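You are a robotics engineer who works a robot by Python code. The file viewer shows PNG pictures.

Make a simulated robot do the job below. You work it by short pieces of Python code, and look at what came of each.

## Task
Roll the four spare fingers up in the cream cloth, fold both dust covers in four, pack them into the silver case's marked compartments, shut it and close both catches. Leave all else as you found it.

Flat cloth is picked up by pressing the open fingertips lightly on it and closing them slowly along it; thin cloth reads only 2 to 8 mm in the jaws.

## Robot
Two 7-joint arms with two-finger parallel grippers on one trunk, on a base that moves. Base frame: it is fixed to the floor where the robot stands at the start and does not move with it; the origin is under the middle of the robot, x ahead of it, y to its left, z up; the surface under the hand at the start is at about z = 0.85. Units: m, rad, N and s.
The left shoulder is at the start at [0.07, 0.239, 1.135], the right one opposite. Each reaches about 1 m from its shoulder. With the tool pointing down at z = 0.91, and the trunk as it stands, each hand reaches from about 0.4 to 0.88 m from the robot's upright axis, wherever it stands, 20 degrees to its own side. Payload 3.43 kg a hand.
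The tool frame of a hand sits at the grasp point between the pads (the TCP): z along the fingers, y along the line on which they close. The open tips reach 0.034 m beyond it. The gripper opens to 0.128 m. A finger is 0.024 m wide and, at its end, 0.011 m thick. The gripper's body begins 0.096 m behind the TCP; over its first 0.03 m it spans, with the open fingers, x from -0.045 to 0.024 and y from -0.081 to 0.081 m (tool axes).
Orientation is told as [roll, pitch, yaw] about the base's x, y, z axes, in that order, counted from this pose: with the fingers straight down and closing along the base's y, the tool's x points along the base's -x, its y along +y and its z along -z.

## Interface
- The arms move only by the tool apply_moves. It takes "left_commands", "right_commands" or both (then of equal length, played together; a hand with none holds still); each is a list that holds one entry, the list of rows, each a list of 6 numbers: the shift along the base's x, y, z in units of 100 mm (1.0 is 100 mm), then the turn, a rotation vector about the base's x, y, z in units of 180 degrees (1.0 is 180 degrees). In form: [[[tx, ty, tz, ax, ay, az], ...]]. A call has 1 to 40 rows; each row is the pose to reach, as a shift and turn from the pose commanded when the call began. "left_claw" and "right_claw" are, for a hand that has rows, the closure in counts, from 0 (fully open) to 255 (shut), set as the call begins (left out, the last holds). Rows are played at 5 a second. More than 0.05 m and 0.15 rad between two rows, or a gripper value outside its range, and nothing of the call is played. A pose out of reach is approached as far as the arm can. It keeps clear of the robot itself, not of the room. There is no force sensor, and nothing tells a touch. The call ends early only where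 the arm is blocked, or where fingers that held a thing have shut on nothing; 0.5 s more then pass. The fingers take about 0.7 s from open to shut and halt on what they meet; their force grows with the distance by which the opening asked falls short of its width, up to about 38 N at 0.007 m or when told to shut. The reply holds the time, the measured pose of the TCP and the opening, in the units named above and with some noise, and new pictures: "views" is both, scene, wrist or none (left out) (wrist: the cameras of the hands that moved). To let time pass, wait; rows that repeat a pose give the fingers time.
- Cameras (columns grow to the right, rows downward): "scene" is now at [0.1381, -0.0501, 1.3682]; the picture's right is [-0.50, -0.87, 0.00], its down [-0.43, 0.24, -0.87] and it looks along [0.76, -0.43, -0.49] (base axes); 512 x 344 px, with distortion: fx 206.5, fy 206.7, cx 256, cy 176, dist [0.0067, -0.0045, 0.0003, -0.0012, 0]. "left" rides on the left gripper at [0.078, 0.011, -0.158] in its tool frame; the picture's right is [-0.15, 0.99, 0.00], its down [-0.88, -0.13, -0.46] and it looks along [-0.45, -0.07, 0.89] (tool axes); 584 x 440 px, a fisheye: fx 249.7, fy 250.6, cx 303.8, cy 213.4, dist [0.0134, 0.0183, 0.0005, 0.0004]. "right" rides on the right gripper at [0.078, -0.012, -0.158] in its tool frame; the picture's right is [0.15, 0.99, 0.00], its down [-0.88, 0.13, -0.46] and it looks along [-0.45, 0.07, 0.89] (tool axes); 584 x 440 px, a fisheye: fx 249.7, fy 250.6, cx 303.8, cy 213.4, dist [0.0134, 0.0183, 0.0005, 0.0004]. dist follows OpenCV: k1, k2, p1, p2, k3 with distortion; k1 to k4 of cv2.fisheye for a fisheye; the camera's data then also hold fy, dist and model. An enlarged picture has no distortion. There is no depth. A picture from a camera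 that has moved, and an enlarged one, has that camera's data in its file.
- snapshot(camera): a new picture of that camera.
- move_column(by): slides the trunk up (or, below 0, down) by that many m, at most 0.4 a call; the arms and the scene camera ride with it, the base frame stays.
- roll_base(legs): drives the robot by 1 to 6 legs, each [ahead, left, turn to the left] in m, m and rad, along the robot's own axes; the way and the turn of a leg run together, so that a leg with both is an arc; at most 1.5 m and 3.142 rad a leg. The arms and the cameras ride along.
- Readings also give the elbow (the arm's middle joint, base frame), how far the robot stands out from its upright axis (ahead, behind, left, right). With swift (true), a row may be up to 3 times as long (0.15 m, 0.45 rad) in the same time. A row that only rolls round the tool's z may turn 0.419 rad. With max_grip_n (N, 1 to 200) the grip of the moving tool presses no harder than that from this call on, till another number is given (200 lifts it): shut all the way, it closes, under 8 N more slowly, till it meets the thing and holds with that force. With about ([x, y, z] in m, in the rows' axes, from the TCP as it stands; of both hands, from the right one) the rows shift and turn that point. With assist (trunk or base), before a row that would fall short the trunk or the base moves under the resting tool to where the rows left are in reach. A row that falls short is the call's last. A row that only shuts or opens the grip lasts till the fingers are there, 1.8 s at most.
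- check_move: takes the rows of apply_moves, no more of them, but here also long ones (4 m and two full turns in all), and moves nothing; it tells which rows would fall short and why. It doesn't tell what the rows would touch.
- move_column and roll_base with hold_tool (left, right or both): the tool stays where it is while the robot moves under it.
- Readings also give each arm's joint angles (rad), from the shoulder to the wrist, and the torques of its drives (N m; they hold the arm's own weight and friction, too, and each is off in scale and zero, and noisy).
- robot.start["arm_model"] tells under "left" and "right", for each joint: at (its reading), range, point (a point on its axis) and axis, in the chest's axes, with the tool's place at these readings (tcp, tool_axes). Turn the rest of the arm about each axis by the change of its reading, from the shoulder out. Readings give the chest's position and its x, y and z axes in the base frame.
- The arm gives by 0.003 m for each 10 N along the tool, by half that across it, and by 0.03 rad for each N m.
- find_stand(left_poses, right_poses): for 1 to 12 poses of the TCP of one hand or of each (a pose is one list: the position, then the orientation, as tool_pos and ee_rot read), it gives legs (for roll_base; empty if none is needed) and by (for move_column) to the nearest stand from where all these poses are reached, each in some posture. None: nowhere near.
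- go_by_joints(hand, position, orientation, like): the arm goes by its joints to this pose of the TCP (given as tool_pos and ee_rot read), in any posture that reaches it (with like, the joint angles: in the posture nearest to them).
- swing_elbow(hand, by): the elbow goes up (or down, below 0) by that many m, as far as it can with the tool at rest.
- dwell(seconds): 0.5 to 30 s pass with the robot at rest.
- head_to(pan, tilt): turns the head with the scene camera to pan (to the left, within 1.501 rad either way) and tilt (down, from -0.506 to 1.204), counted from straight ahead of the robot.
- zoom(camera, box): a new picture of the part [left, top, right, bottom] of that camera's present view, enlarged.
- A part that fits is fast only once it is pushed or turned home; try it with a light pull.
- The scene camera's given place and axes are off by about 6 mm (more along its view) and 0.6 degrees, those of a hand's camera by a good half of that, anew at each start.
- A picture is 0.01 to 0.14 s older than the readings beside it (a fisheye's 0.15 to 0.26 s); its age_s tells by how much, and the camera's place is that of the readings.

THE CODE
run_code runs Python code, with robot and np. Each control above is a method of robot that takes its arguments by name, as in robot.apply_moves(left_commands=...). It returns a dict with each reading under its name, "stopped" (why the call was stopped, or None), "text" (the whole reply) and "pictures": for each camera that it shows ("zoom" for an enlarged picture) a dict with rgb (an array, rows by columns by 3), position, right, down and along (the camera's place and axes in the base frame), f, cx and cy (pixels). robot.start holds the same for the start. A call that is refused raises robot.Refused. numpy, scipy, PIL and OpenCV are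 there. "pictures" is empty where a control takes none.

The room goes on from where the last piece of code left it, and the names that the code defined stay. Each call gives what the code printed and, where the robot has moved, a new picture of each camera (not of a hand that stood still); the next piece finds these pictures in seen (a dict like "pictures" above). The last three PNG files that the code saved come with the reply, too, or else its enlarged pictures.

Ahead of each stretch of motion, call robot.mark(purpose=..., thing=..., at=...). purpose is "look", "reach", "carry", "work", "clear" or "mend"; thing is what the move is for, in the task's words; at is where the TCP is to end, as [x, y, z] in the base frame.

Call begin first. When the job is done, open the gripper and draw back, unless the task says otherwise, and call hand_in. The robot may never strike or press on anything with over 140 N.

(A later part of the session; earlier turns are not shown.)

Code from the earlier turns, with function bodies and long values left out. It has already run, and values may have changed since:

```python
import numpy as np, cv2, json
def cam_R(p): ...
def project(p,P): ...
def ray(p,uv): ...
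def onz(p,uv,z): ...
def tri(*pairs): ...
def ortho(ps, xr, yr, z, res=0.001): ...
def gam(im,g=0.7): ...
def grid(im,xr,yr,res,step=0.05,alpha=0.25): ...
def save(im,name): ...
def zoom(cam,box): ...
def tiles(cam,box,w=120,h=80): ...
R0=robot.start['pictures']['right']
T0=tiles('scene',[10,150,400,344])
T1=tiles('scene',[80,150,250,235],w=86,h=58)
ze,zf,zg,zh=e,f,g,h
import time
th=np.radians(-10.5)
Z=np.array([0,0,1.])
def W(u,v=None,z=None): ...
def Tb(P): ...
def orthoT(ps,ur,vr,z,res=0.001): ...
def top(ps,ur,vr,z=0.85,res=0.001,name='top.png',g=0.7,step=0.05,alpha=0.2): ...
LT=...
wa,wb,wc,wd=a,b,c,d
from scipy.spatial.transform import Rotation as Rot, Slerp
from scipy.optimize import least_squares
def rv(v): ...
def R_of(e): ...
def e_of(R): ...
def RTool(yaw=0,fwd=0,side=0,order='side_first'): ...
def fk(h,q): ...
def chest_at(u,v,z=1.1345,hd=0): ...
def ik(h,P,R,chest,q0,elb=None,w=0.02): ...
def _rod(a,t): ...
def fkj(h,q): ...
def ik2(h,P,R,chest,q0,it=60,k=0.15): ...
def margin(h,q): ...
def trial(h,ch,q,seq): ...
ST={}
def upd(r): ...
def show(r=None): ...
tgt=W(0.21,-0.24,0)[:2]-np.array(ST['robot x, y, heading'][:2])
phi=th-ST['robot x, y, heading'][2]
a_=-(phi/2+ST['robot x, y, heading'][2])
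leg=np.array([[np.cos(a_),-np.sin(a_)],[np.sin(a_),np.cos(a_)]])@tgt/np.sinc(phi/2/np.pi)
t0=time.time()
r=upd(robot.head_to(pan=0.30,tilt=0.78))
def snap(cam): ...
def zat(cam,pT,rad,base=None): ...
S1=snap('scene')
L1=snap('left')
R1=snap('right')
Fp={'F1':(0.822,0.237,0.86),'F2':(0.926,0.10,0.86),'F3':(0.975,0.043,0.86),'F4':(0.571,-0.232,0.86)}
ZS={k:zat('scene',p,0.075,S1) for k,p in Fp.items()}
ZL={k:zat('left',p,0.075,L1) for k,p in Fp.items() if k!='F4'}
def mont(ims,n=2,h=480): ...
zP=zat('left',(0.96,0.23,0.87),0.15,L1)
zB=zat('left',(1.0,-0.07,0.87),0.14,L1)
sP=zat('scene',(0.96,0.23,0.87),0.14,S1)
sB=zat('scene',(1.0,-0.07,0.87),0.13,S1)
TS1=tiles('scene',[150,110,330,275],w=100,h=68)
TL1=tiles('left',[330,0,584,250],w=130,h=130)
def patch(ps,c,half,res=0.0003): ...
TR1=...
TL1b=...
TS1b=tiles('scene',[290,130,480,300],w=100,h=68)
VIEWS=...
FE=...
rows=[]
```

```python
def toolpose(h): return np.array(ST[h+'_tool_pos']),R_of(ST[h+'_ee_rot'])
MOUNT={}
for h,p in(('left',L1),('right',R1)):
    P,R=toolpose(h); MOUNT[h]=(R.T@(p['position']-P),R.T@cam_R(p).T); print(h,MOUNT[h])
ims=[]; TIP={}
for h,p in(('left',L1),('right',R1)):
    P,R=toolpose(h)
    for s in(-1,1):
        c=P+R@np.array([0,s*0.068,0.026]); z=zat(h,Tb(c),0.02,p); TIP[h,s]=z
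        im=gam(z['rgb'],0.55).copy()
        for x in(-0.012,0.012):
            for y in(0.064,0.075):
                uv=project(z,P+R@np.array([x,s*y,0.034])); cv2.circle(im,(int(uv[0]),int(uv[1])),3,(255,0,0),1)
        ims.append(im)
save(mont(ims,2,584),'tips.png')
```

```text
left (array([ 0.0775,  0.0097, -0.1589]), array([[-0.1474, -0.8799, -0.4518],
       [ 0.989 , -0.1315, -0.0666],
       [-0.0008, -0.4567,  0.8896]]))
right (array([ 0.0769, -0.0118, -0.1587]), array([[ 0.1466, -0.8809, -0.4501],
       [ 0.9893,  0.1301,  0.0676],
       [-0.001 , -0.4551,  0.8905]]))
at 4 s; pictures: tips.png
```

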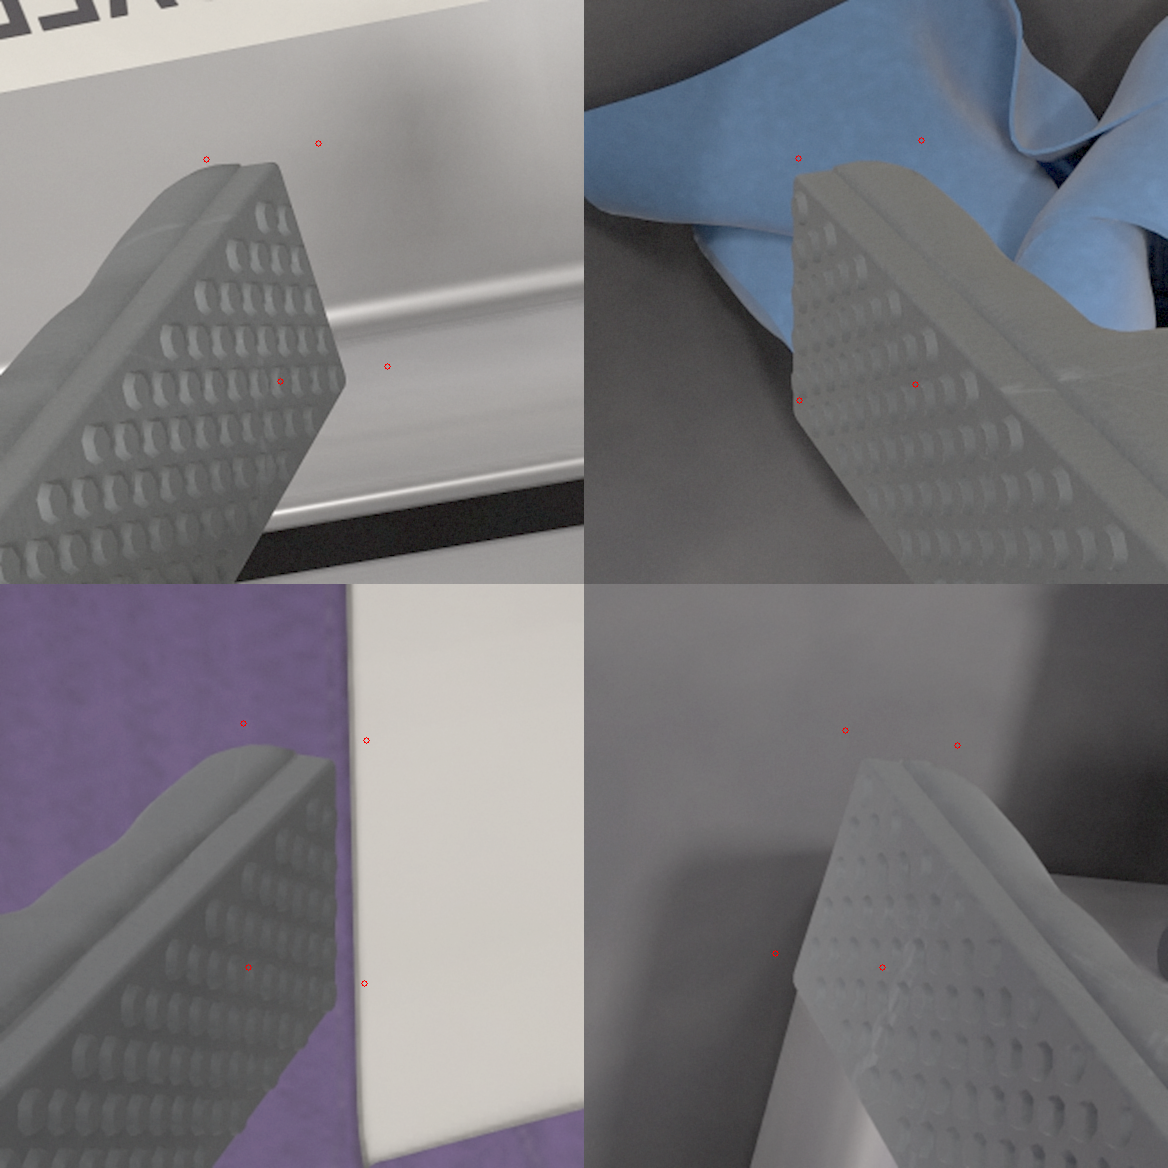

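```python
picks={'S0':dict(h1=(67,54),h2=(189,46),h3=(306,51),h4=(420,58),cFL=(545,50),cFR=(664,59),cNL=(781,61),cNR=(903,63),dL=(1007,54),dR=(1136,55)),
'L0':dict(h1=(50,185),h3=(295,175),h4=(425,187),cFL=(533,179),cNL=(774,198),cNR=(905,191),dL=(1007,171),dR=(1140,169),fL=(1251,164),fR=(1385,161)),
'R0':dict(cNL=(745,311),cNR=(898,302)),
'S1':dict(h1=(67,421),h2=(188,415),h3=(305,419),h4=(416,418),cFL=(542,418),cFR=(660,424),cNL=(779,422),cNR=(900,422),dL=(1002,422),dR=(1129,423),fL=(1243,408),fR=(1369,409)),
'L1':dict(h1=(38,549),h2=(163,532),h3=(284,537),h4=(417,552),cFL=(521,542),cFR=(656,539),cNR=(902,555),dL=(1005,529),dR=(1139,527),fL=(1248,525),fR=(1383,521)),
'R1':dict(h4=(386,662),cNR=(879,669))}
OBS=[]  # (cam, stand, view id, pos, Rcam, dir in cam, feature, sigma)
def addobs(cam,st,vid,p,Pw,fn,sig=0.001):
    d=cam_R(p)@(Pw-p['position']); OBS.append((cam,st,vid,p['position'].copy(),cam_R(p),d/np.linalg.norm(d),fn,sig))
for vn,pk in picks.items():
    cam,st,ps=VIEWS[vn]
    for fn,(x,y) in pk.items():
        c=FE[fn]; Pw=W(c[0]+0.024-(y%120)*0.0004,c[1]+0.024-(x%120)*0.0004,c[2]); addobs(cam,st,vn,ps[0],Pw,fn,0.003 if vn=='R0' else 0.001)
tipobs=[('left',-1,1,(276,163)),('left',-1,-1,(346,382)),('left',1,1,(209,177)),('left',1,-1,(210,412)),('right',-1,1,(335,178)),('right',-1,-1,(336,420)),('right',1,1,(277,178)),('right',1,-1,(209,396))]
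def nomMount(h):
    s=1 if h=='left' else -1
    Rm=(MOUNT['left'][1]+np.diag([1,-1,1])@MOUNT['right'][1]@np.diag([-1,1,1]))/2
    u_,_,vt=np.linalg.svd(Rm); Rm=u_@vt
    if h=='right': Rm=np.diag([1,-1,1])@Rm@np.diag([-1,1,1])
    return np.array([0.0777,s*0.0113,-0.1583]),Rm
TO=[(h,s,sx,(cam_R(TIP[h,s])@ray(TIP[h,s],uv)[0])) for h,s,sx,uv in tipobs]
GROUP={'h':0.0125,'c':0.0012,'d':0.005,'f':0.005}
def BA(verbose=True):
    fns=sorted({o[6] for o in OBS}); vids=sorted({o[2] for o in OBS}); cams=['scene','left','right']
    def unpack(x):
        return {c:x[6*i:6*i+6] for i,c in enumerate(cams)},x[18:21],x[21:27],{f:x[27+3*i:30+3*i] for i,f in enumerate(fns)},{v:x[27+3*len(fns)+6*i:33+3*len(fns)+6*i] for i,v in enumerate(vids)}
    def f(x):
        cm,od,g,pts,vv=unpack(x); r=[]
        for cam,st,vid,pos,Rc,d,fn,sig in OBS:
            X=W(pts[fn])
            if st==0: X=rv([0,0,od[2]])@X+np.array([od[0],od[1],0])
            q=rv(cm[cam][3:]+vv[vid][3:]).T@(Rc@(X-pos)-cm[cam][:3]-vv[vid][:3]); r+=list(np.cross(q/np.linalg.norm(q),d)/sig)
        for h,s,sx,d in TO:
            t,Rm=nomMount(h); X=np.array([sx*0.0118,s*(0.064+g[4]),0.034+g[5]])
            q=rv(cm[h][3:]).T@(Rm.T@(X-t)-cm[h][:3]); r+=list(np.cross(q/np.linalg.norm(q),d)/0.0015)
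        r+=list(cm['scene']/np.array([.004,.004,.008,.007,.007,.007]))
        for h in('left','right'): r+=list(cm[h]/np.array([.0025,.0025,.004,.004,.004,.004]))
        r+=list(od/np.array([.004,.004,.004])); r+=[(g[0]-0.85)/0.01,g[1]/0.002,g[2]/0.003,g[3]/0.001,g[4]/0.001,g[5]/0.0005]
        for v in vids: r+=list(vv[v]/np.array([.0006]*3+[.0015]*3))
        for fn in fns:
            k=fn[0]
            if k in GROUP: r.append((pts[fn][2]-g[0]-GROUP[k]-{'h':g[1],'c':g[3],'d':g[2],'f':g[2]}[k])/0.0003)
        return np.array(r)
    x0=np.concatenate([np.zeros(21),[0.85,0,0,0,0,0]]+[FE[f] for f in fns]+[np.zeros(6*len(vids))])
    s=least_squares(f,x0,x_scale=0.001); cm,od,g,pts,vv=unpack(s.x); sd=np.sqrt(np.diag(np.linalg.inv(s.jac.T@s.jac)))
    if verbose:
        print('rms',np.sqrt(np.mean(s.fun**2)),'max',np.abs(s.fun).max())
        for c in cams: print(c,cm[c])
        print('odo',od,'g',g,'sd',sd[21:27])
        for f_ in fns: print(f_,pts[f_])
    return cm,g,pts,vv
CAL,G,PTS,VV=BA()
def cal(p,cam):
    q=dict(p); Rc=cam_R(p); c=CAL[cam]; q['position']=p['position']+Rc.T@c[:3]; Rn=rv(c[3:]).T@Rc
    q['right'],q['down'],q['along']=Rn; q['raw']=p; return q
```

```text
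rms 0.31556509051710535 max 1.4332297658377624
scene [ 0.0009 -0.0025 -0.0101 -0.0011 -0.0043 -0.0076]
left [ 0.0015 -0.001   0.0015 -0.0009 -0.0024 -0.0015]
right [ 0.0005 -0.0017  0.0031  0.0015 -0.0021 -0.001 ]
odo [-0.0003  0.0004 -0.0003] g [ 0.8511  0.0004  0.0014 -0.0002  0.0012 -0.    ] sd [0.002  0.0009 0.0011 0.0009 0.0005 0.0005]
cFL [0.8373 0.0716 0.8523]
cFR [ 0.8354 -0.1707  0.852 ]
cNL [0.5359 0.0777 0.8521]
cNR [ 0.5336 -0.1651  0.8518]
dL [ 0.9157 -0.3131  0.8574]
dR [ 0.9217 -0.4729  0.8575]
fL [ 0.7666 -0.3194  0.8575]
fR [ 0.7731 -0.4794  0.8575]
h1 [0.8382 0.1981 0.8639]
h2 [0.9673 0.0994 0.864 ]
h3 [0.9269 0.0429 0.864 ]
h4 [ 0.5852 -0.1843  0.8641]
at 4 s; pictures: none, as the robot has not moved
```

```python
ZT=0.851
_zoom_raw=zoom; _snap_raw=snap
def snap(cam): return cal(_snap_raw(cam),cam)
def zoom(cam,box): return cal(_zoom_raw(cam,box),cam)
CMD={}
def sync(h): CMD[h]=toolpose(h)
sync('left'); sync('right')
def here(h): return Tb(CMD[h][0]).copy()
def claw(gap): return int(np.clip(round(255*(1-gap/0.128)),0,255))
def ang(Ra,Rb): return float(np.linalg.norm(Rot.from_matrix(Rb@Ra.T).as_rotvec()))
def K(p=None,R=None,v=0.2,w=0.68,T=None,hold=0): return dict(p=None if p is None else np.array(p,float),R=R,v=v,w=w,T=T,hold=hold)
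def _fill(h,ks,start=None):
    P,R=start if start is not None else CMD[h]; out=[]
    for k in ks:
        P2=P if k['p'] is None else W(k['p']); R2=R if k['R'] is None else k['R']
        T=max(np.linalg.norm(P2-P)/k['v'],ang(R,R2)/k['w'],k['T'] or 0,1e-3); out.append([P2,R2,T,k['hold']]); P,R=P2,R2
    return out
def _sample(h,segs,smooth,start=None):
    P,R=start if start is not None else CMD[h]; ts=[0]; Ps=[P]; Rs=[R]
    for P2,R2,T,hold in segs:
        ts.append(ts[-1]+T); Ps.append(P2); Rs.append(R2)
        if hold: ts.append(ts[-1]+hold); Ps.append(P2); Rs.append(R2)
    ts=np.array(ts); Ps=np.array(Ps); tot=ts[-1]+smooth; n=max(1,int(np.ceil(tot/0.2-1e-6))); sl=Slerp(ts,Rot.from_matrix(np.array(Rs)))
    kk=np.linspace(0,1,15); wt=np.hanning(17)[1:-1]; wt/=wt.sum(); out=[]
    for i in range(1,n+1):
        t=np.clip(i*tot/n-kk*smooth,0,ts[-1]); p=np.array([np.interp(t,ts,Ps[:,j])@wt for j in range(3)])
        out.append((p,sl(t).mean(weights=wt).as_matrix()))
    out[-1]=(Ps[-1],Rs[-1]); return out
def plan(L=None,R=None,together=False,smooth=0.6):
    d={h:_fill(h,k) for h,k in(('left',L),('right',R)) if k is not None}
    if together and len(d)==2:
        for a,b in zip(d['left'],d['right']): a[2]=b[2]=max(a[2],b[2]); a[3]=b[3]=max(a[3],b[3])
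    tr={h:_sample(h,s,smooth) for h,s in d.items()}; n=max(len(t) for t in tr.values())
    return {h:t+[t[-1]]*(n-len(t)) for h,t in tr.items()}
def rows_of(h,tr):
    P,R=CMD[h]
    return [[[float(x) for x in np.concatenate([(p-P)*10,Rot.from_matrix(r@R.T).as_rotvec()/np.pi])] for p,r in tr]]
def chest_now(): return np.array(ST['chest position']),np.array(ST['chest axes']).T
def predict(tr,verbose=True):
    for h,t in tr.items():
        q=np.array(ST[h+'_joint angles']); els=[]; worst=0; mm=9
        for p,r in t:
            q,ep,er,el=ik2(h,p,r,chest_now(),q,it=10,k=0.02); els.append(el); worst=max(worst,ep); mm=min(mm,margin(h,q))
        els=np.array(els)
        if verbose: print(h,'rows',len(t),'model err %.3f margin %.2f'%(worst,mm),'elbow v max %.2f zmin %.2f'%(els[:,1].max(),els[:,2].min()),'q',q.round(2))
def check(tr):
    n=len(next(iter(tr.values()))); idx=list(range(n)) if n<=40 else list(np.unique(np.linspace(0,n-1,40).round().astype(int)))
    r=robot.check_move(**{h+'_commands':rows_of(h,[t[i] for i in idx]) for h,t in tr.items()}); return r['text']
LOG=[]
def play(tr,lg=None,rg=None,force=None,quiet=False,**kw):
    n=len(next(iter(tr.values()))); parts=int(np.ceil(n/40)); sz=int(np.ceil(n/parts))
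    for i in range(0,n,sz):
        a={h+'_commands':rows_of(h,t[i:i+sz]) for h,t in tr.items()}
        if i==0:
            if lg is not None: a['left_claw']=claw(lg)
            if rg is not None: a['right_claw']=claw(rg)
            if force is not None: a['max_grip_n']=force
        r=upd(robot.apply_moves(**a,**kw)); LOG.append(r['text']); bad=False
        for h,t in tr.items():
            CMD[h]=t[i:i+sz][-1]; P,R=toolpose(h); e=Tb(P-CMD[h][0]); ea=ang(R,CMD[h][1])
            if not quiet: print(h[0],'at',Tb(P),'err mm',(e*1000).round(1),'%.3f'%ea,'gap',ST[h+'_finger_gap'],'elb',Tb(ST[h+'_elbow']).round(2),'q',np.round(ST[h+'_joint angles'],2),'t',ST['time_s'])
            if np.linalg.norm(e)>0.012 or ea>0.06: bad=True
        if r['stopped'] or bad:
            print('STOP',r['stopped'],r['text'][:900])
            for h in tr: sync(h)
            raise RuntimeError('stopped')
    return r
def go(L=None,R=None,lg=None,rg=None,force=None,together=False,smooth=0.6,**kw): return play(plan(L,R,together,smooth),lg,rg,force,**kw)
def grip(lg=None,rg=None,force=None,n=1,**kw):
    tr={h:[CMD[h]]*n for h,g in(('left',lg),('right',rg)) if g is not None}; return play(tr,lg,rg,force,**kw)
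def mark(purpose,thing,p): robot.mark(purpose=purpose,thing=thing,at=[float(x) for x in W(p)])
rows=[]
ZSc={k:cal(z,'scene') for k,z in ZS.items()}; ZLc={k:cal(z,'left' if k!='F4' else 'right') for k,z in ZL.items()}
for Zs in (ZSc,ZLc):
    rows.append(np.hstack([top(Zs[k],(p[0]-0.07,p[0]+0.07),(p[1]-0.07,p[1]+0.07),z=0.864,res=0.0004,name=None,step=0.02)[:349,:349] for k,p in Fp.items()]))
save(np.vstack(rows),'bars.png')
q0=np.array(ST['right_joint angles']); q1,ep,er,el=ik2('right',W(0.575,-0.23,1.0),RTool(-15),chest_now(),[1.6,0.6,-1.75,2.2,1.55,-1.4,2.0]); print(q1,ep,el)
c,C=chest_now()
for s in np.linspace(0,1,9):
    p,r_,pts,J=fkj('right',q0+(q1-q0)*s); print(Tb(c+C@p).round(3),Tb(C@r_[:,2]).round(2),Tb(c+C@pts[3]).round(2))
tr=plan(L=[K((0.97,0.047,0.975),RTool(5))]); predict(tr); print(check(tr))
tr=plan(R=[K((0.575,-0.23,1.0),RTool(-15))]); print(check(tr))
```

```text
[ 2.0137  0.216  -1.6775  2.2395  1.915  -1.3043  2.2136] 1.4392978831470297e-16 [ 0.6684 -0.5456  1.314 ]
[ 0.625 -0.708  1.051] [ 0.  0. -1.] [ 0.33 -0.85  1.35]
[ 0.614 -0.706  1.013] [ 0.07  0.22 -0.97] [ 0.29 -0.9   1.26]
[ 0.626 -0.658  0.978] [ 0.09  0.43 -0.9 ] [ 0.3  -0.91  1.16]
[ 0.65  -0.575  0.964] [ 0.06  0.59 -0.8 ] [ 0.36 -0.9   1.08]
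[ 0.664 -0.474  0.975] [-0.04  0.67 -0.74] [ 0.46 -0.87  1.05]
[ 0.656 -0.373  0.998] [-0.15  0.64 -0.75] [ 0.55 -0.81  1.06]
[ 0.627 -0.292  1.016] [-0.22  0.5  -0.84] [ 0.63 -0.73  1.12]
[ 0.593 -0.242  1.015] [-0.17  0.28 -0.94] [ 0.67 -0.64  1.21]
[ 0.575 -0.23   1.   ] [-0.  0. -1.] [ 0.67 -0.55  1.31]
left rows 12 model err 0.000 margin 0.31 elbow v max 0.19 zmin 1.20 q [ 1.75  0.54 -1.72  1.07 -1.41  1.59 -2.53]
every row is in reach
right hand would fall short: row 12, 13, 14, 15, 16 (row 12: joint 1, 2 at its end (1 is at the shoulder); short by 0.039 m and 0.017 rad; another posture of the arm reaches the last pose; with assist the robot looks for a place from which the rows are in reach)
at 4 s; pictures: scene, bars.png
```

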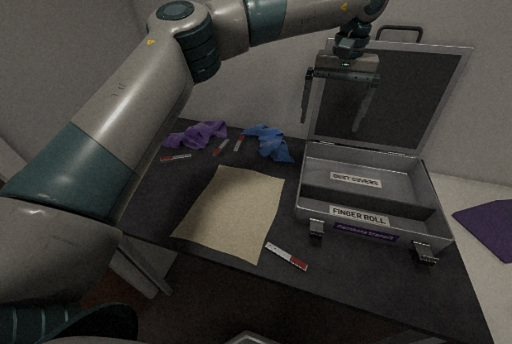

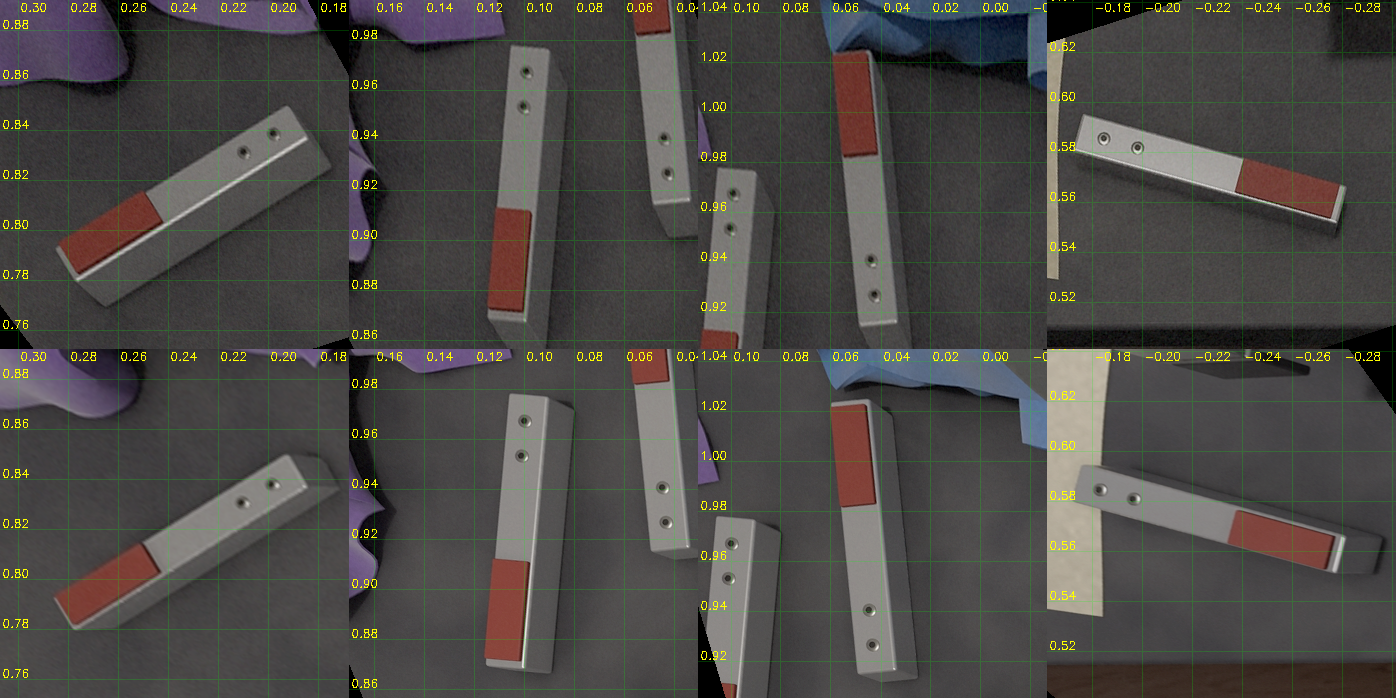

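```python
BAR={'F1':(0.8146,0.2343,-58.4),'F2':(0.9229,0.1022,-4.8),'F3':(0.970,0.0462,5.5),'F4':(0.5736,-0.2273,74.8)}
ZG=ZT+0.0035+0.034
u,v,a=BAR['F3']
mark('reach','spare finger',(u,v,ZG))
go(L=[K((u,v,0.965),RTool(a)),K((u,v,ZG),v=0.1)],lg=0.04)
L2=snap('left'); TL2=[zat('left',p,0.03,L2) for p in [FE['h3'],FE['h2'],FE['cFL'],FE['cFR'],FE['h1'],FE['cNL'],FE['cNR']]]
zz=zat('left',(u,v,0.86),0.06,L2); save(gam(zz['rgb']),'g.png')
def featrow(ps,fns,half=0.012,res=0.00015):
    row=[]
    for fn in fns:
        im=gam(patch(ps,PTS[fn],half,res))[:160,:160].copy(); cv2.putText(im,fn,(1,9),0,0.33,(0,255,0),1); im[-1]=0; im[:,-1]=0; cv2.drawMarker(im,(80,80),(255,0,0),cv2.MARKER_CROSS,5,1); row.append(im)
    return np.hstack(row)
FN2=['h3','h2','cFL','cFR','h1','cNL','cNR']
save(np.hstack([featrow([t],[f]) for t,f in zip(TL2,FN2)]),'feat.png')
```

```text
l at [0.9684 0.0465 0.8892] err mm [-1.6  0.3  0.7] 0.004 gap 0.0403 elb [0.66 0.2  1.15] q [ 1.61  0.57 -1.69  1.13 -1.5   1.5  -2.49] t 8.5
at 8 s; pictures: scene, left, g.png, feat.png
```

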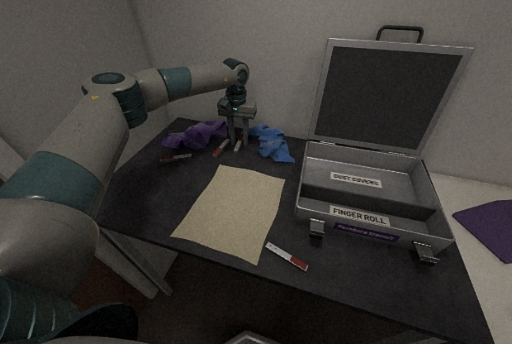

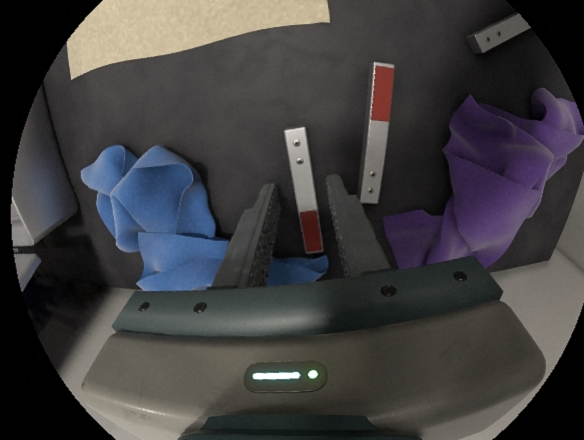

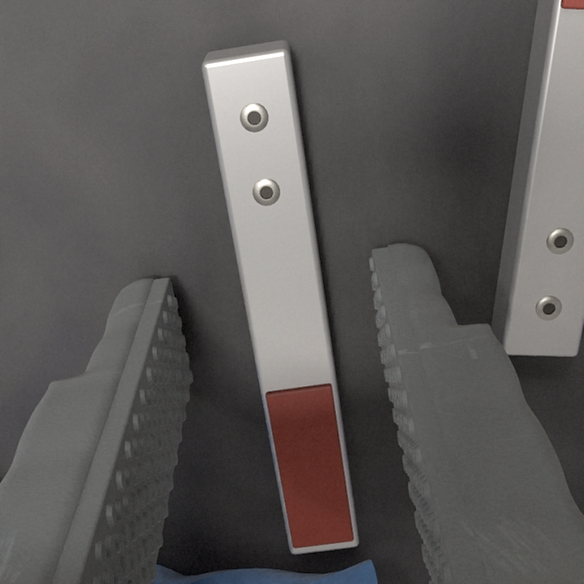

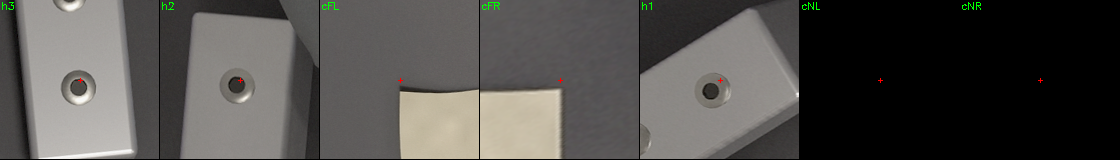

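```python
def addpicks(cam,vid,p,pk,half=0.012,res=0.00015,sig=0.001):
    for fn,(x,y) in pk.items():
        c=PTS[fn]; Pw=W(c[0]+half-(y%160)*res,c[1]+half-(x%160)*res,c[2])
        d=cam_R(p)@(Pw-p['position']); raw=p['raw']; OBS.append((cam,1,vid,raw['position'].copy(),cam_R(raw),d/np.linalg.norm(d),fn,sig))
addpicks('left','L2',L2,dict(h3=(78,87),h2=(237,86),cFL=(400,90),cFR=(561,89),h1=(712,91)))
CAL,G,PTS,VV=BA(); ZT=float(G[0])
print([np.round(Tb(_snap_raw('left')['position']),4) for i in range(3)])
# keep pictures of the covers from here for later
COV_L2=[zat('left',(0.97,-0.08,0.87),0.08),zat('left',(0.96,0.2,0.87),0.07),zat('left',(1.03,-0.02,0.87),0.07)]
VC=-0.047; U1=0.742; U2=U1-0.018
mark('carry','spare finger',(U1,VC,ZG+0.002))
grip(lg=0,force=15)
tr=plan(L=[K((u,v,0.93),v=0.12),K((U1,VC,0.925),RTool(90)),K((U1,VC,ZG+0.0015),v=0.06)]); predict(tr); print(check(tr))
play(tr)
zz=zat('left',(U1,VC,0.86),0.06); save(gam(zz['rgb']),'g.png')
```

```text
rms 0.32200485905442094 max 1.5313824353336465
scene [ 0.0011 -0.0026 -0.0098 -0.0011 -0.005  -0.0081]
left [ 0.0015 -0.001   0.0016 -0.0008 -0.0024 -0.0022]
right [ 0.0004 -0.0018  0.0032  0.0012 -0.0013 -0.0008]
odo [-0.0001  0.0008 -0.0005] g [ 0.8517  0.0004  0.0014 -0.0002  0.0012 -0.    ] sd [0.0018 0.0009 0.0011 0.0009 0.0005 0.0005]
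cFL [0.8365 0.0712 0.8529]
cFR [ 0.8348 -0.1705  0.8526]
cNL [0.5357 0.0773 0.8527]
cNR [ 0.5335 -0.1652  0.8524]
dL [ 0.9152 -0.3126  0.858 ]
dR [ 0.9213 -0.4721  0.8581]
fL [ 0.7664 -0.319   0.8581]
fR [ 0.773  -0.4788  0.8581]
h1 [0.8373 0.1979 0.8646]
h2 [0.9664 0.0994 0.8646]
h3 [0.9261 0.0429 0.8645]
h4 [ 0.585  -0.1843  0.8647]
[array([0.8898, 0.0486, 1.0479]), array([0.8898, 0.0486, 1.0479]), array([0.8898, 0.0486, 1.0479])]
l at [0.9684 0.0469 0.8897] err mm [-1.6  0.7  1.2] 0.003 gap 0.0158 elb [0.66 0.2  1.15] q [ 1.61  0.57 -1.68  1.13 -1.5   1.5  -2.49] t 10.2
left rows 19 model err 0.000 margin 0.45 elbow v max 0.26 zmin 1.15 q [ 1.7   0.75 -1.77  2.05 -1.54  1.43 -0.29]
every row is in reach
l at [ 0.7406 -0.0465  0.8913] err mm [-1.4  0.5  1.3] 0.007 gap 0.0158 elb [0.61 0.27 1.17] q [ 1.7   0.76 -1.76  2.07 -1.54  1.44 -0.28] t 14.4
at 14 s; pictures: scene, left, g.png
```

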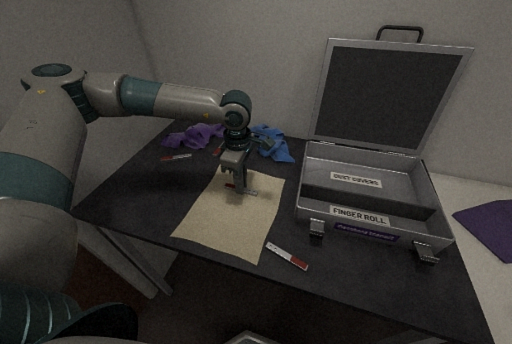

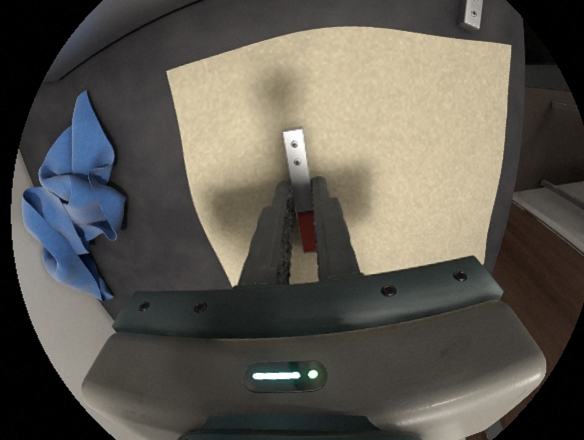

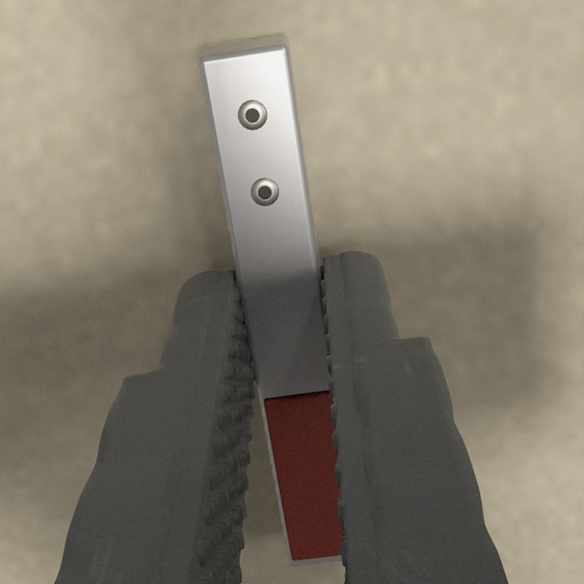

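```python
L3=snap('left'); FN3=['cFR','cNR','h4']; TL3=[zat('left',PTS[f],0.03,L3) for f in FN3]
save(np.hstack([featrow([t],[f]) for t,f in zip(TL3,FN3)]),'feat.png')
COV_L3=[zat('left',(0.97,-0.1,0.87),0.07),zat('left',(1.03,-0.03,0.87),0.07)]
CMD['left']=(CMD['left'][0]+W(-0.0015,0.0005,0.0011),CMD['left'][1])
p1=here('left'); U1=p1[0]; print(p1)
mark('clear','spare finger',(U1,VC,0.925))
grip(lg=0.036)
u,v,a=BAR['F2']; u-=0.001; ZG=ZT+0.0035+0.034
mark('reach','spare finger',(u,v,ZG))
go(L=[K((U1,VC,0.925),v=0.12),K((u,v,0.935),RTool(a)),K((u,v,ZG),v=0.08)])
zz=zat('left',(u,v,0.86),0.06); save(gam(zz['rgb']),'g.png')
```

```text
[ 0.7405 -0.0465  0.8911]
l at [ 0.7403 -0.0465  0.8905] err mm [-0.2  0.  -0.6] 0.004 gap 0.036 elb [0.61 0.27 1.17] q [ 1.7   0.76 -1.76  2.07 -1.54  1.44 -0.27] t 14.9
l at [0.9219 0.1024 0.8886] err mm [-0.   0.2 -0.6] 0.003 gap 0.036 elb [0.62 0.26 1.15] q [ 1.64  0.75 -1.71  1.34 -1.5   1.48 -2.64] t 19.3
at 19 s; pictures: scene, left, feat.png, g.png
```

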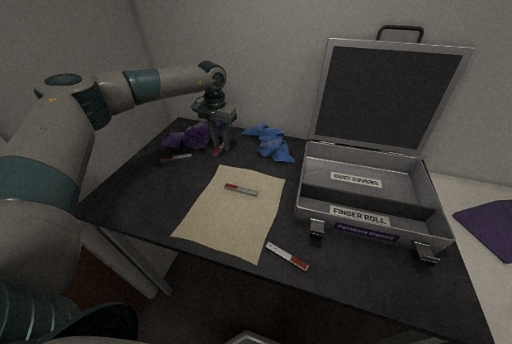

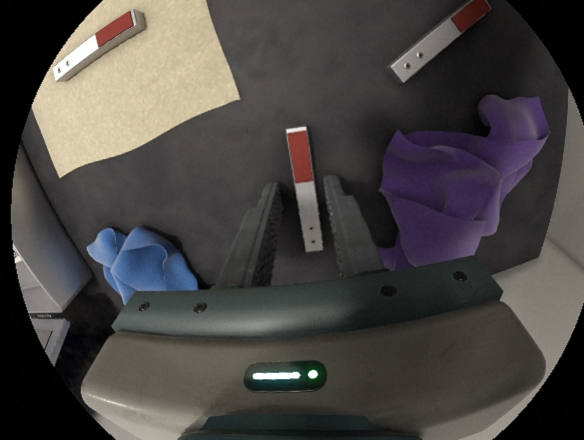

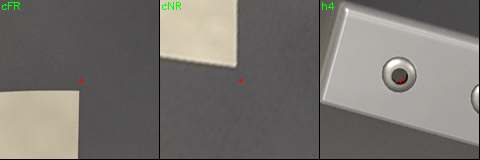

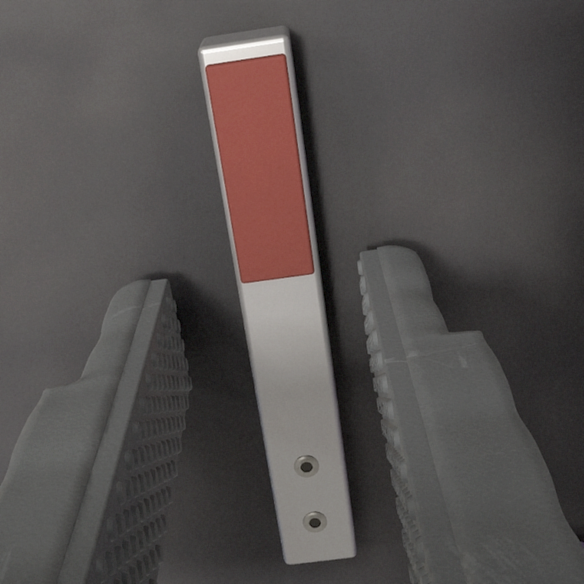

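```python
addpicks('left','L3',L3,dict(cFR=(79,91),cNR=(237,66),h4=(400,75)))
L4=snap('left'); FN4=['cFL','cFR','h1','h2']; TL4=[zat('left',PTS[f],0.03,L4) for f in FN4]
save(np.hstack([featrow([t],[f]) for t,f in zip(TL4,FN4)]),'feat.png')
COV_L4=[zat('left',(0.93,0.23,0.87),0.06),zat('left',(0.9,0.31,0.87),0.04)]
zz=zat('left',(U1,VC,0.86),0.05); zs=zat('scene',(U1,VC,0.86),0.07)
save(np.vstack([top([z],(U1-0.03,U1+0.03),(VC-0.07,VC+0.07),z=0.8655,res=0.0002,name=None,step=0.01)[:299,:699] for z in(zz,zs)]),'g.png')
```

```text
at 19 s; pictures: feat.png, g.png
```

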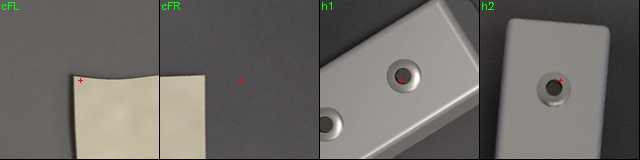

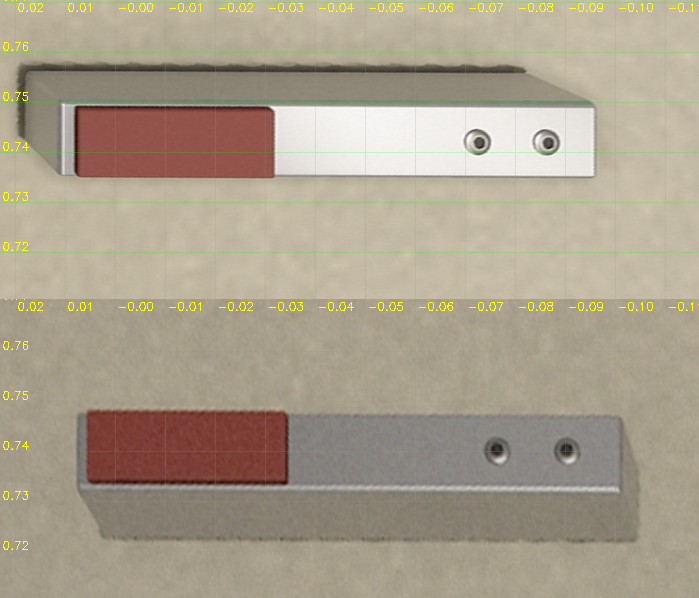

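```python
addpicks('left','L4',L4,dict(cFL=(73,74),cFR=(205,75),h1=(404,76),h2=(554,89)))
CAL,G,PTS,VV=BA(); ZT=float(G[0]); print(VV)
```

```text
rms 0.3973429043181218 max 2.3631947131449067
scene [ 0.0012 -0.0018 -0.0107 -0.001  -0.0046 -0.0081]
left [ 0.0016 -0.0012  0.0014 -0.0017 -0.0027 -0.0022]
right [ 0.0008 -0.0016  0.0031  0.0021 -0.0031 -0.0018]
odo [ 0.0004  0.0006 -0.0006] g [ 0.8501  0.0006  0.0016 -0.0003  0.0012 -0.    ] sd [0.0015 0.0009 0.0011 0.0009 0.0004 0.0005]
cFL [0.8368 0.0714 0.8513]
cFR [ 0.8348 -0.1709  0.8509]
cNL [0.535  0.0775 0.8511]
cNR [ 0.533  -0.1654  0.8507]
dL [ 0.9156 -0.3134  0.8566]
dR [ 0.9218 -0.4735  0.8567]
fL [ 0.7663 -0.3198  0.8567]
fR [ 0.7729 -0.4801  0.8567]
h1 [0.8375 0.1984 0.8632]
h2 [0.9668 0.0997 0.8631]
h3 [0.9265 0.0431 0.8632]
h4 [ 0.5845 -0.1848  0.8634]
{'L0': array([-0.    , -0.0001,  0.0003,  0.0003,  0.0003, -0.0001]), 'L1': array([-0.0001, -0.0004,  0.0002,  0.0002, -0.0004, -0.0003]), 'L2': array([ 0.    , -0.0001,  0.0014, -0.0009, -0.0002, -0.0001]), 'L3': array([-0.0002,  0.0005, -0.0006,  0.0001,  0.0003, -0.0002]), 'L4': array([-0.    ,  0.0003, -0.0013, -0.0002, -0.001 ,  0.    ]), 'R0': array([ 0.0002, -0.0001, -0.    ,  0.0002,  0.0002, -0.    ]), 'R1': array([-0.0001, -0.0001,  0.0001,  0.0002, -0.0006, -0.0003]), 'S0': array([ 0.0001, -0.0002,  0.    ,  0.0004,  0.0003, -0.    ]), 'S1': array([-0.0001,  0.0001, -0.0001, -0.0004, -0.0005, -0.0003])}
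at 19 s; pictures: none, as the robot has not moved
```

```python
ZT=0.850
p=here('left'); zpl=p[2]+0.0155
mark('carry','spare finger',(U1,VC,zpl))
grip(lg=0,force=15)
go(L=[K((p[0],p[1],0.93),v=0.12),K((U1+0.0003,VC+0.001,0.935),RTool(90)),K((U1+0.0003,VC+0.001,zpl),v=0.05)])
zz=zat('left',(U1,VC,0.87),0.06); zs=zat('scene',(U1,VC,0.87),0.06); save(gam(mont([zz['rgb'],zs['rgb']],2,584)),'g.png')
```

```text
l at [0.9222 0.1023 0.8888] err mm [ 0.3  0.1 -0.4] 0.003 gap 0.0158 elb [0.62 0.26 1.15] q [ 1.64  0.74 -1.71  1.33 -1.5   1.49 -2.64] t 20.7
l at [ 0.7411 -0.0463  0.9041] err mm [ 0.3 -0.3 -0.6] 0.003 gap 0.0158 elb [0.61 0.27 1.18] q [ 1.72  0.76 -1.75  2.06 -1.51  1.45 -0.28] t 25.3
at 25 s; pictures: scene, left, g.png
```

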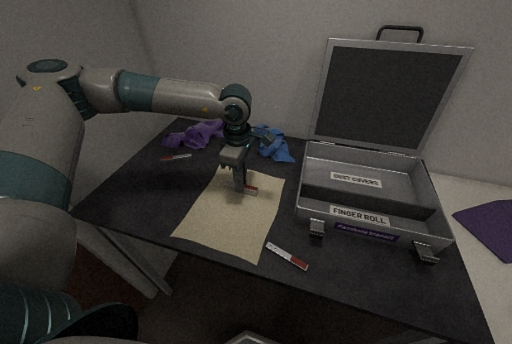

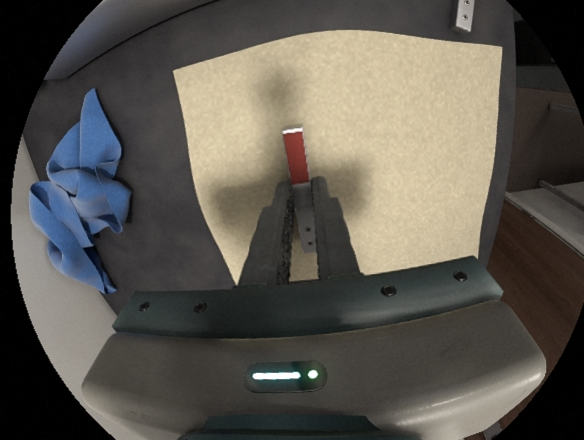

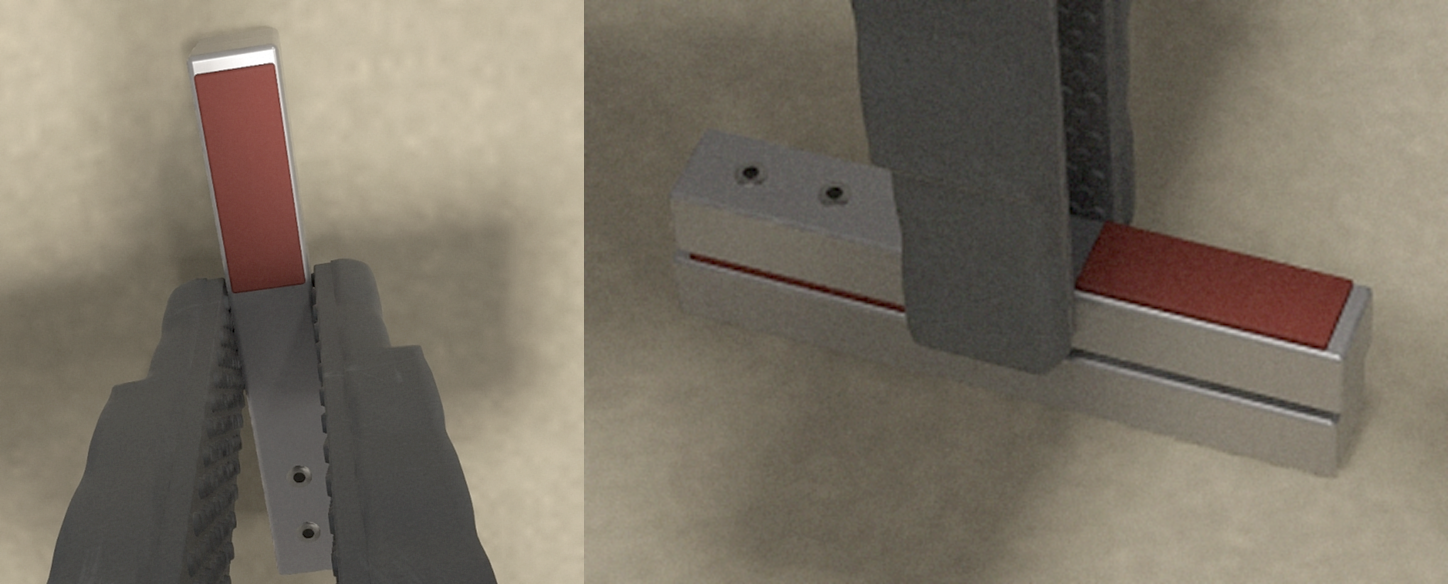

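```python
mark('clear','spare finger',(U1,VC,0.94))
grip(lg=0.036)
u,v,a=BAR['F1']; u-=0.0007; v+=0.0003; ya=a+90; d=np.array([np.cos(np.radians(ya)),np.sin(np.radians(ya))]); u,v=np.array([u,v])-0.0035*d
ZG=0.8885
tr=plan(L=[K((U1,VC,0.945),v=0.08),K((u,v,0.935),RTool(ya)),K((u,v,ZG),v=0.08)]); predict(tr); print(check(tr))
mark('reach','spare finger',(u,v,ZG))
play(tr,lg=0.128)
def intool(h,ps,zplane,xr,yr,res=0.0002,step=0.01,name=None):
    """ortho view in the tool's yawed frame: up = -tool x, left = tool y"""
    P,R=toolpose(h); ex=-R[:,0].copy(); ex[2]=0; ex/=np.linalg.norm(ex); B=np.array([ex,np.cross(Z,ex),Z]); qs=[]
    for p in ps:
        q=dict(p); q['position']=B@(p['position']-P*[1,1,0])
        for k in('right','down','along'): q[k]=B@p[k]
        qs.append(q)
    im=grid(gam(ortho(qs,xr,yr,zplane,res)),xr,yr,res,step,0.2)
    if name: save(im,name)
    return im
zz=zat('left',(u,v,0.86),0.075); intool('left',[zz],0.8632,(-0.03,0.03),(-0.08,0.08),name='g.png')
COV_L5=[zat('left',(0.93,0.23,0.87),0.06),zat('left',(0.9,0.31,0.87),0.04)]
```

```text
l at [ 0.7409 -0.0464  0.9043] err mm [ 0.1 -0.4 -0.4] 0.003 gap 0.036 elb [0.61 0.27 1.18] q [ 1.72  0.76 -1.75  2.06 -1.51  1.46 -0.28] t 25.9
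left rows 16 model err 0.000 margin 0.44 elbow v max 0.37 zmin 1.15 q [ 1.67  1.11 -1.73  1.62 -1.53  1.49 -2.09]
every row is in reach
l at [0.8105 0.2328 0.888 ] err mm [-0.4  0.  -0.5] 0.005 gap 0.1277 elb [0.5  0.37 1.15] q [ 1.69  1.12 -1.76  1.63 -1.53  1.49 -2.09] t 29.6
at 30 s; pictures: scene, left, g.png
```

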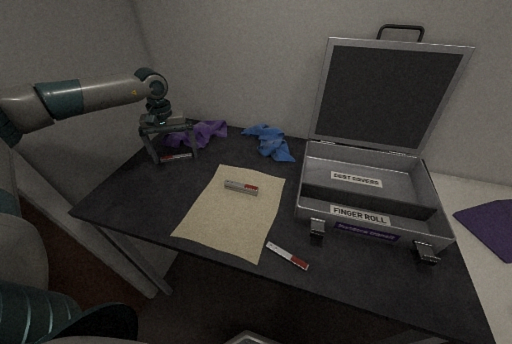

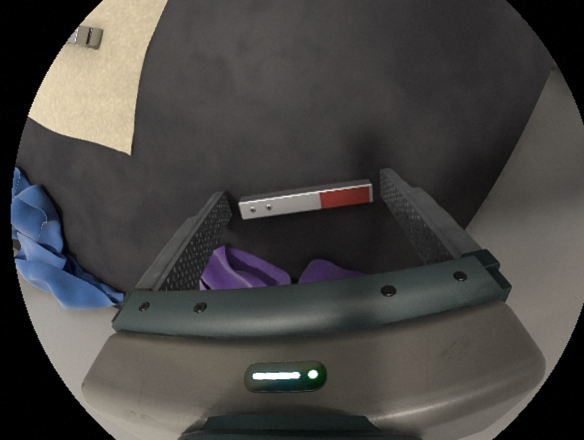

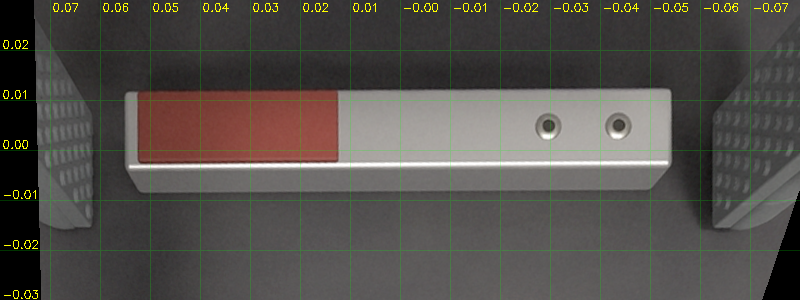

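```python
p=here('left'); VC=-0.0465; U2=0.7225; zpl=p[2]+0.002
mark('carry','spare finger',(U2-0.0043,VC,zpl))
grip(lg=0,force=15)
go(L=[K((p[0],p[1],0.93),v=0.12),K((U2-0.010,VC,0.935),RTool(0)),K((U2-0.0043,VC,0.90),v=0.08),K((U2-0.0043,VC,zpl),v=0.04)])
zz=zat('left',(U1,VC,0.87),0.08); zs=zat('scene',(U1,VC,0.87),0.07); save(gam(mont([zz['rgb'],zs['rgb']],2,584)),'g.png')
```

```text
l at [0.811  0.233  0.8879] err mm [ 0.1  0.2 -0.6] 0.005 gap 0.1102 elb [0.5  0.37 1.15] q [ 1.69  1.12 -1.76  1.63 -1.53  1.49 -2.09] t 30.7
l at [ 0.7178 -0.0465  0.8906] err mm [-0.4  0.   0.1] 0.002 gap 0.1099 elb [0.61 0.27 1.16] q [ 1.67  0.78 -1.72  2.14 -1.56  1.47 -1.79] t 34.3
at 34 s; pictures: scene, left, g.png
```

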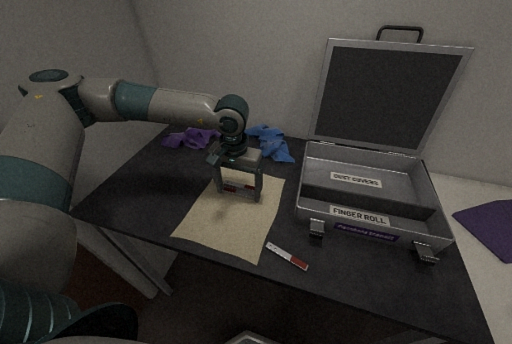

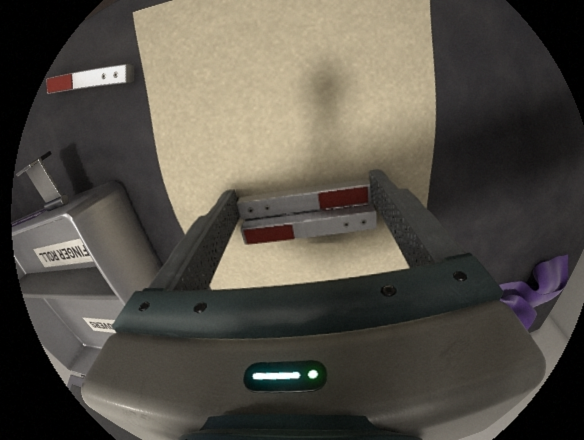

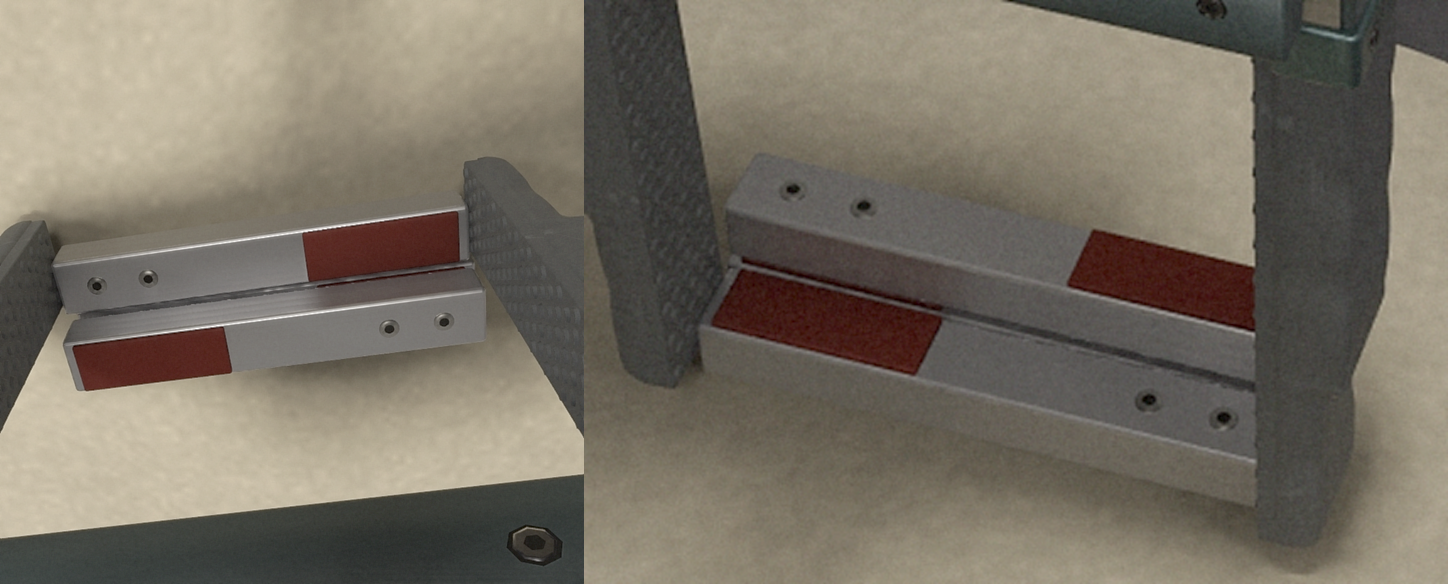

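```python
p=here('left')
mark('clear','spare finger',(0.82,0.15,0.96))
grip(lg=0.128)
go(L=[K((p[0]-0.002,p[1],0.935),v=0.1),K((0.82,0.15,0.96),RTool(90))])
q0=np.array(ST['right_joint angles']); c,C=chest_now()
for tg in [(0.56,-0.23,1.07),(0.56,-0.30,1.10)]:
    q1,ep,er,el=ik2('right',W(tg),RTool(-15),chest_now(),[1.9,0.5,-1.7,2.3,1.8,-1.4,2.1],k=0.0); print(tg,q1,ep,el)
    for s in np.linspace(0,1,9):
        p_,r_,pts,J=fkj('right',q0+(q1-q0)*s); P=c+C@p_; R=C@r_
        tips=[Tb(P+R@np.array([0,y,0.034])) for y in(-0.075,0.075)]
        print(Tb(P).round(3),'low tip',min(tips,key=lambda t:t[2]).round(3),Tb(c+C@pts[3]).round(2))
```

```text
l at [ 0.7185 -0.0462  0.8898] err mm [ 0.3  0.3 -0.7] 0.002 gap 0.128 elb [0.61 0.27 1.16] q [ 1.67  0.78 -1.72  2.14 -1.56  1.47 -1.79] t 34.8
l at [0.82   0.1507 0.9594] err mm [-0.   0.7 -0.6] 0.005 gap 0.128 elb [0.53 0.34 1.19] q [ 1.82  1.01 -1.75  1.7  -1.44  1.57 -0.89] t 38.6
(0.56, -0.23, 1.07) [ 2.0619  0.24   -1.5098  2.2019  2.0624 -1.432   2.2026] 2.586076513153599e-16 [ 0.6545 -0.5532  1.3373]
[ 0.625 -0.708  1.051] low tip [ 0.625 -0.782  1.017] [ 0.33 -0.85  1.35]
[ 0.614 -0.703  1.023] low tip [ 0.597 -0.766  0.972] [ 0.29 -0.89  1.26]
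[ 0.626 -0.658  0.998] low tip [ 0.601 -0.704  0.935] [ 0.3  -0.91  1.16]
[ 0.648 -0.58   0.994] low tip [ 0.618 -0.613  0.924] [ 0.36 -0.9   1.09]
[ 0.663 -0.485  1.013] low tip [ 0.63  -0.513  0.943] [ 0.45 -0.87  1.06]
[ 0.655 -0.39   1.045] low tip [ 0.622 -0.423  0.977] [ 0.55 -0.81  1.07]
[ 0.625 -0.309  1.071] low tip [ 0.596 -0.355  1.009] [ 0.63 -0.74  1.14]
[ 0.587 -0.254  1.079] low tip [ 0.564 -0.315  1.028] [ 0.67 -0.65  1.23]
[ 0.56 -0.23  1.07] low tip [ 0.579 -0.158  1.036] [ 0.65 -0.55  1.34]
(0.56, -0.3, 1.1) [ 2.1205  0.4298 -1.4867  2.2776  2.1543 -1.4799  2.1029] 7.244417918960238e-17 [ 0.6237 -0.6319  1.3486]
[ 0.625 -0.708  1.051] low tip [ 0.625 -0.782  1.017] [ 0.33 -0.85  1.35]
[ 0.609 -0.703  1.031] low tip [ 0.594 -0.767  0.981] [ 0.28 -0.89  1.27]
[ 0.614 -0.662  1.012] low tip [ 0.591 -0.711  0.95 ] [ 0.29 -0.91  1.18]
[ 0.63  -0.595  1.01 ] low tip [ 0.603 -0.631  0.942] [ 0.34 -0.91  1.11]
[ 0.641 -0.513  1.028] low tip [ 0.612 -0.545  0.958] [ 0.42 -0.88  1.08]
[ 0.635 -0.432  1.057] low tip [ 0.606 -0.468  0.989] [ 0.51 -0.84  1.09]
[ 0.613 -0.364  1.083] low tip [ 0.587 -0.412  1.021] [ 0.59 -0.78  1.15]
[ 0.583 -0.319  1.097] low tip [ 0.561 -0.38   1.047] [ 0.63 -0.71  1.24]
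[ 0.56 -0.3   1.1 ] low tip [ 0.579 -0.228  1.066] [ 0.62 -0.63  1.35]
at 39 s; pictures: scene, left
```

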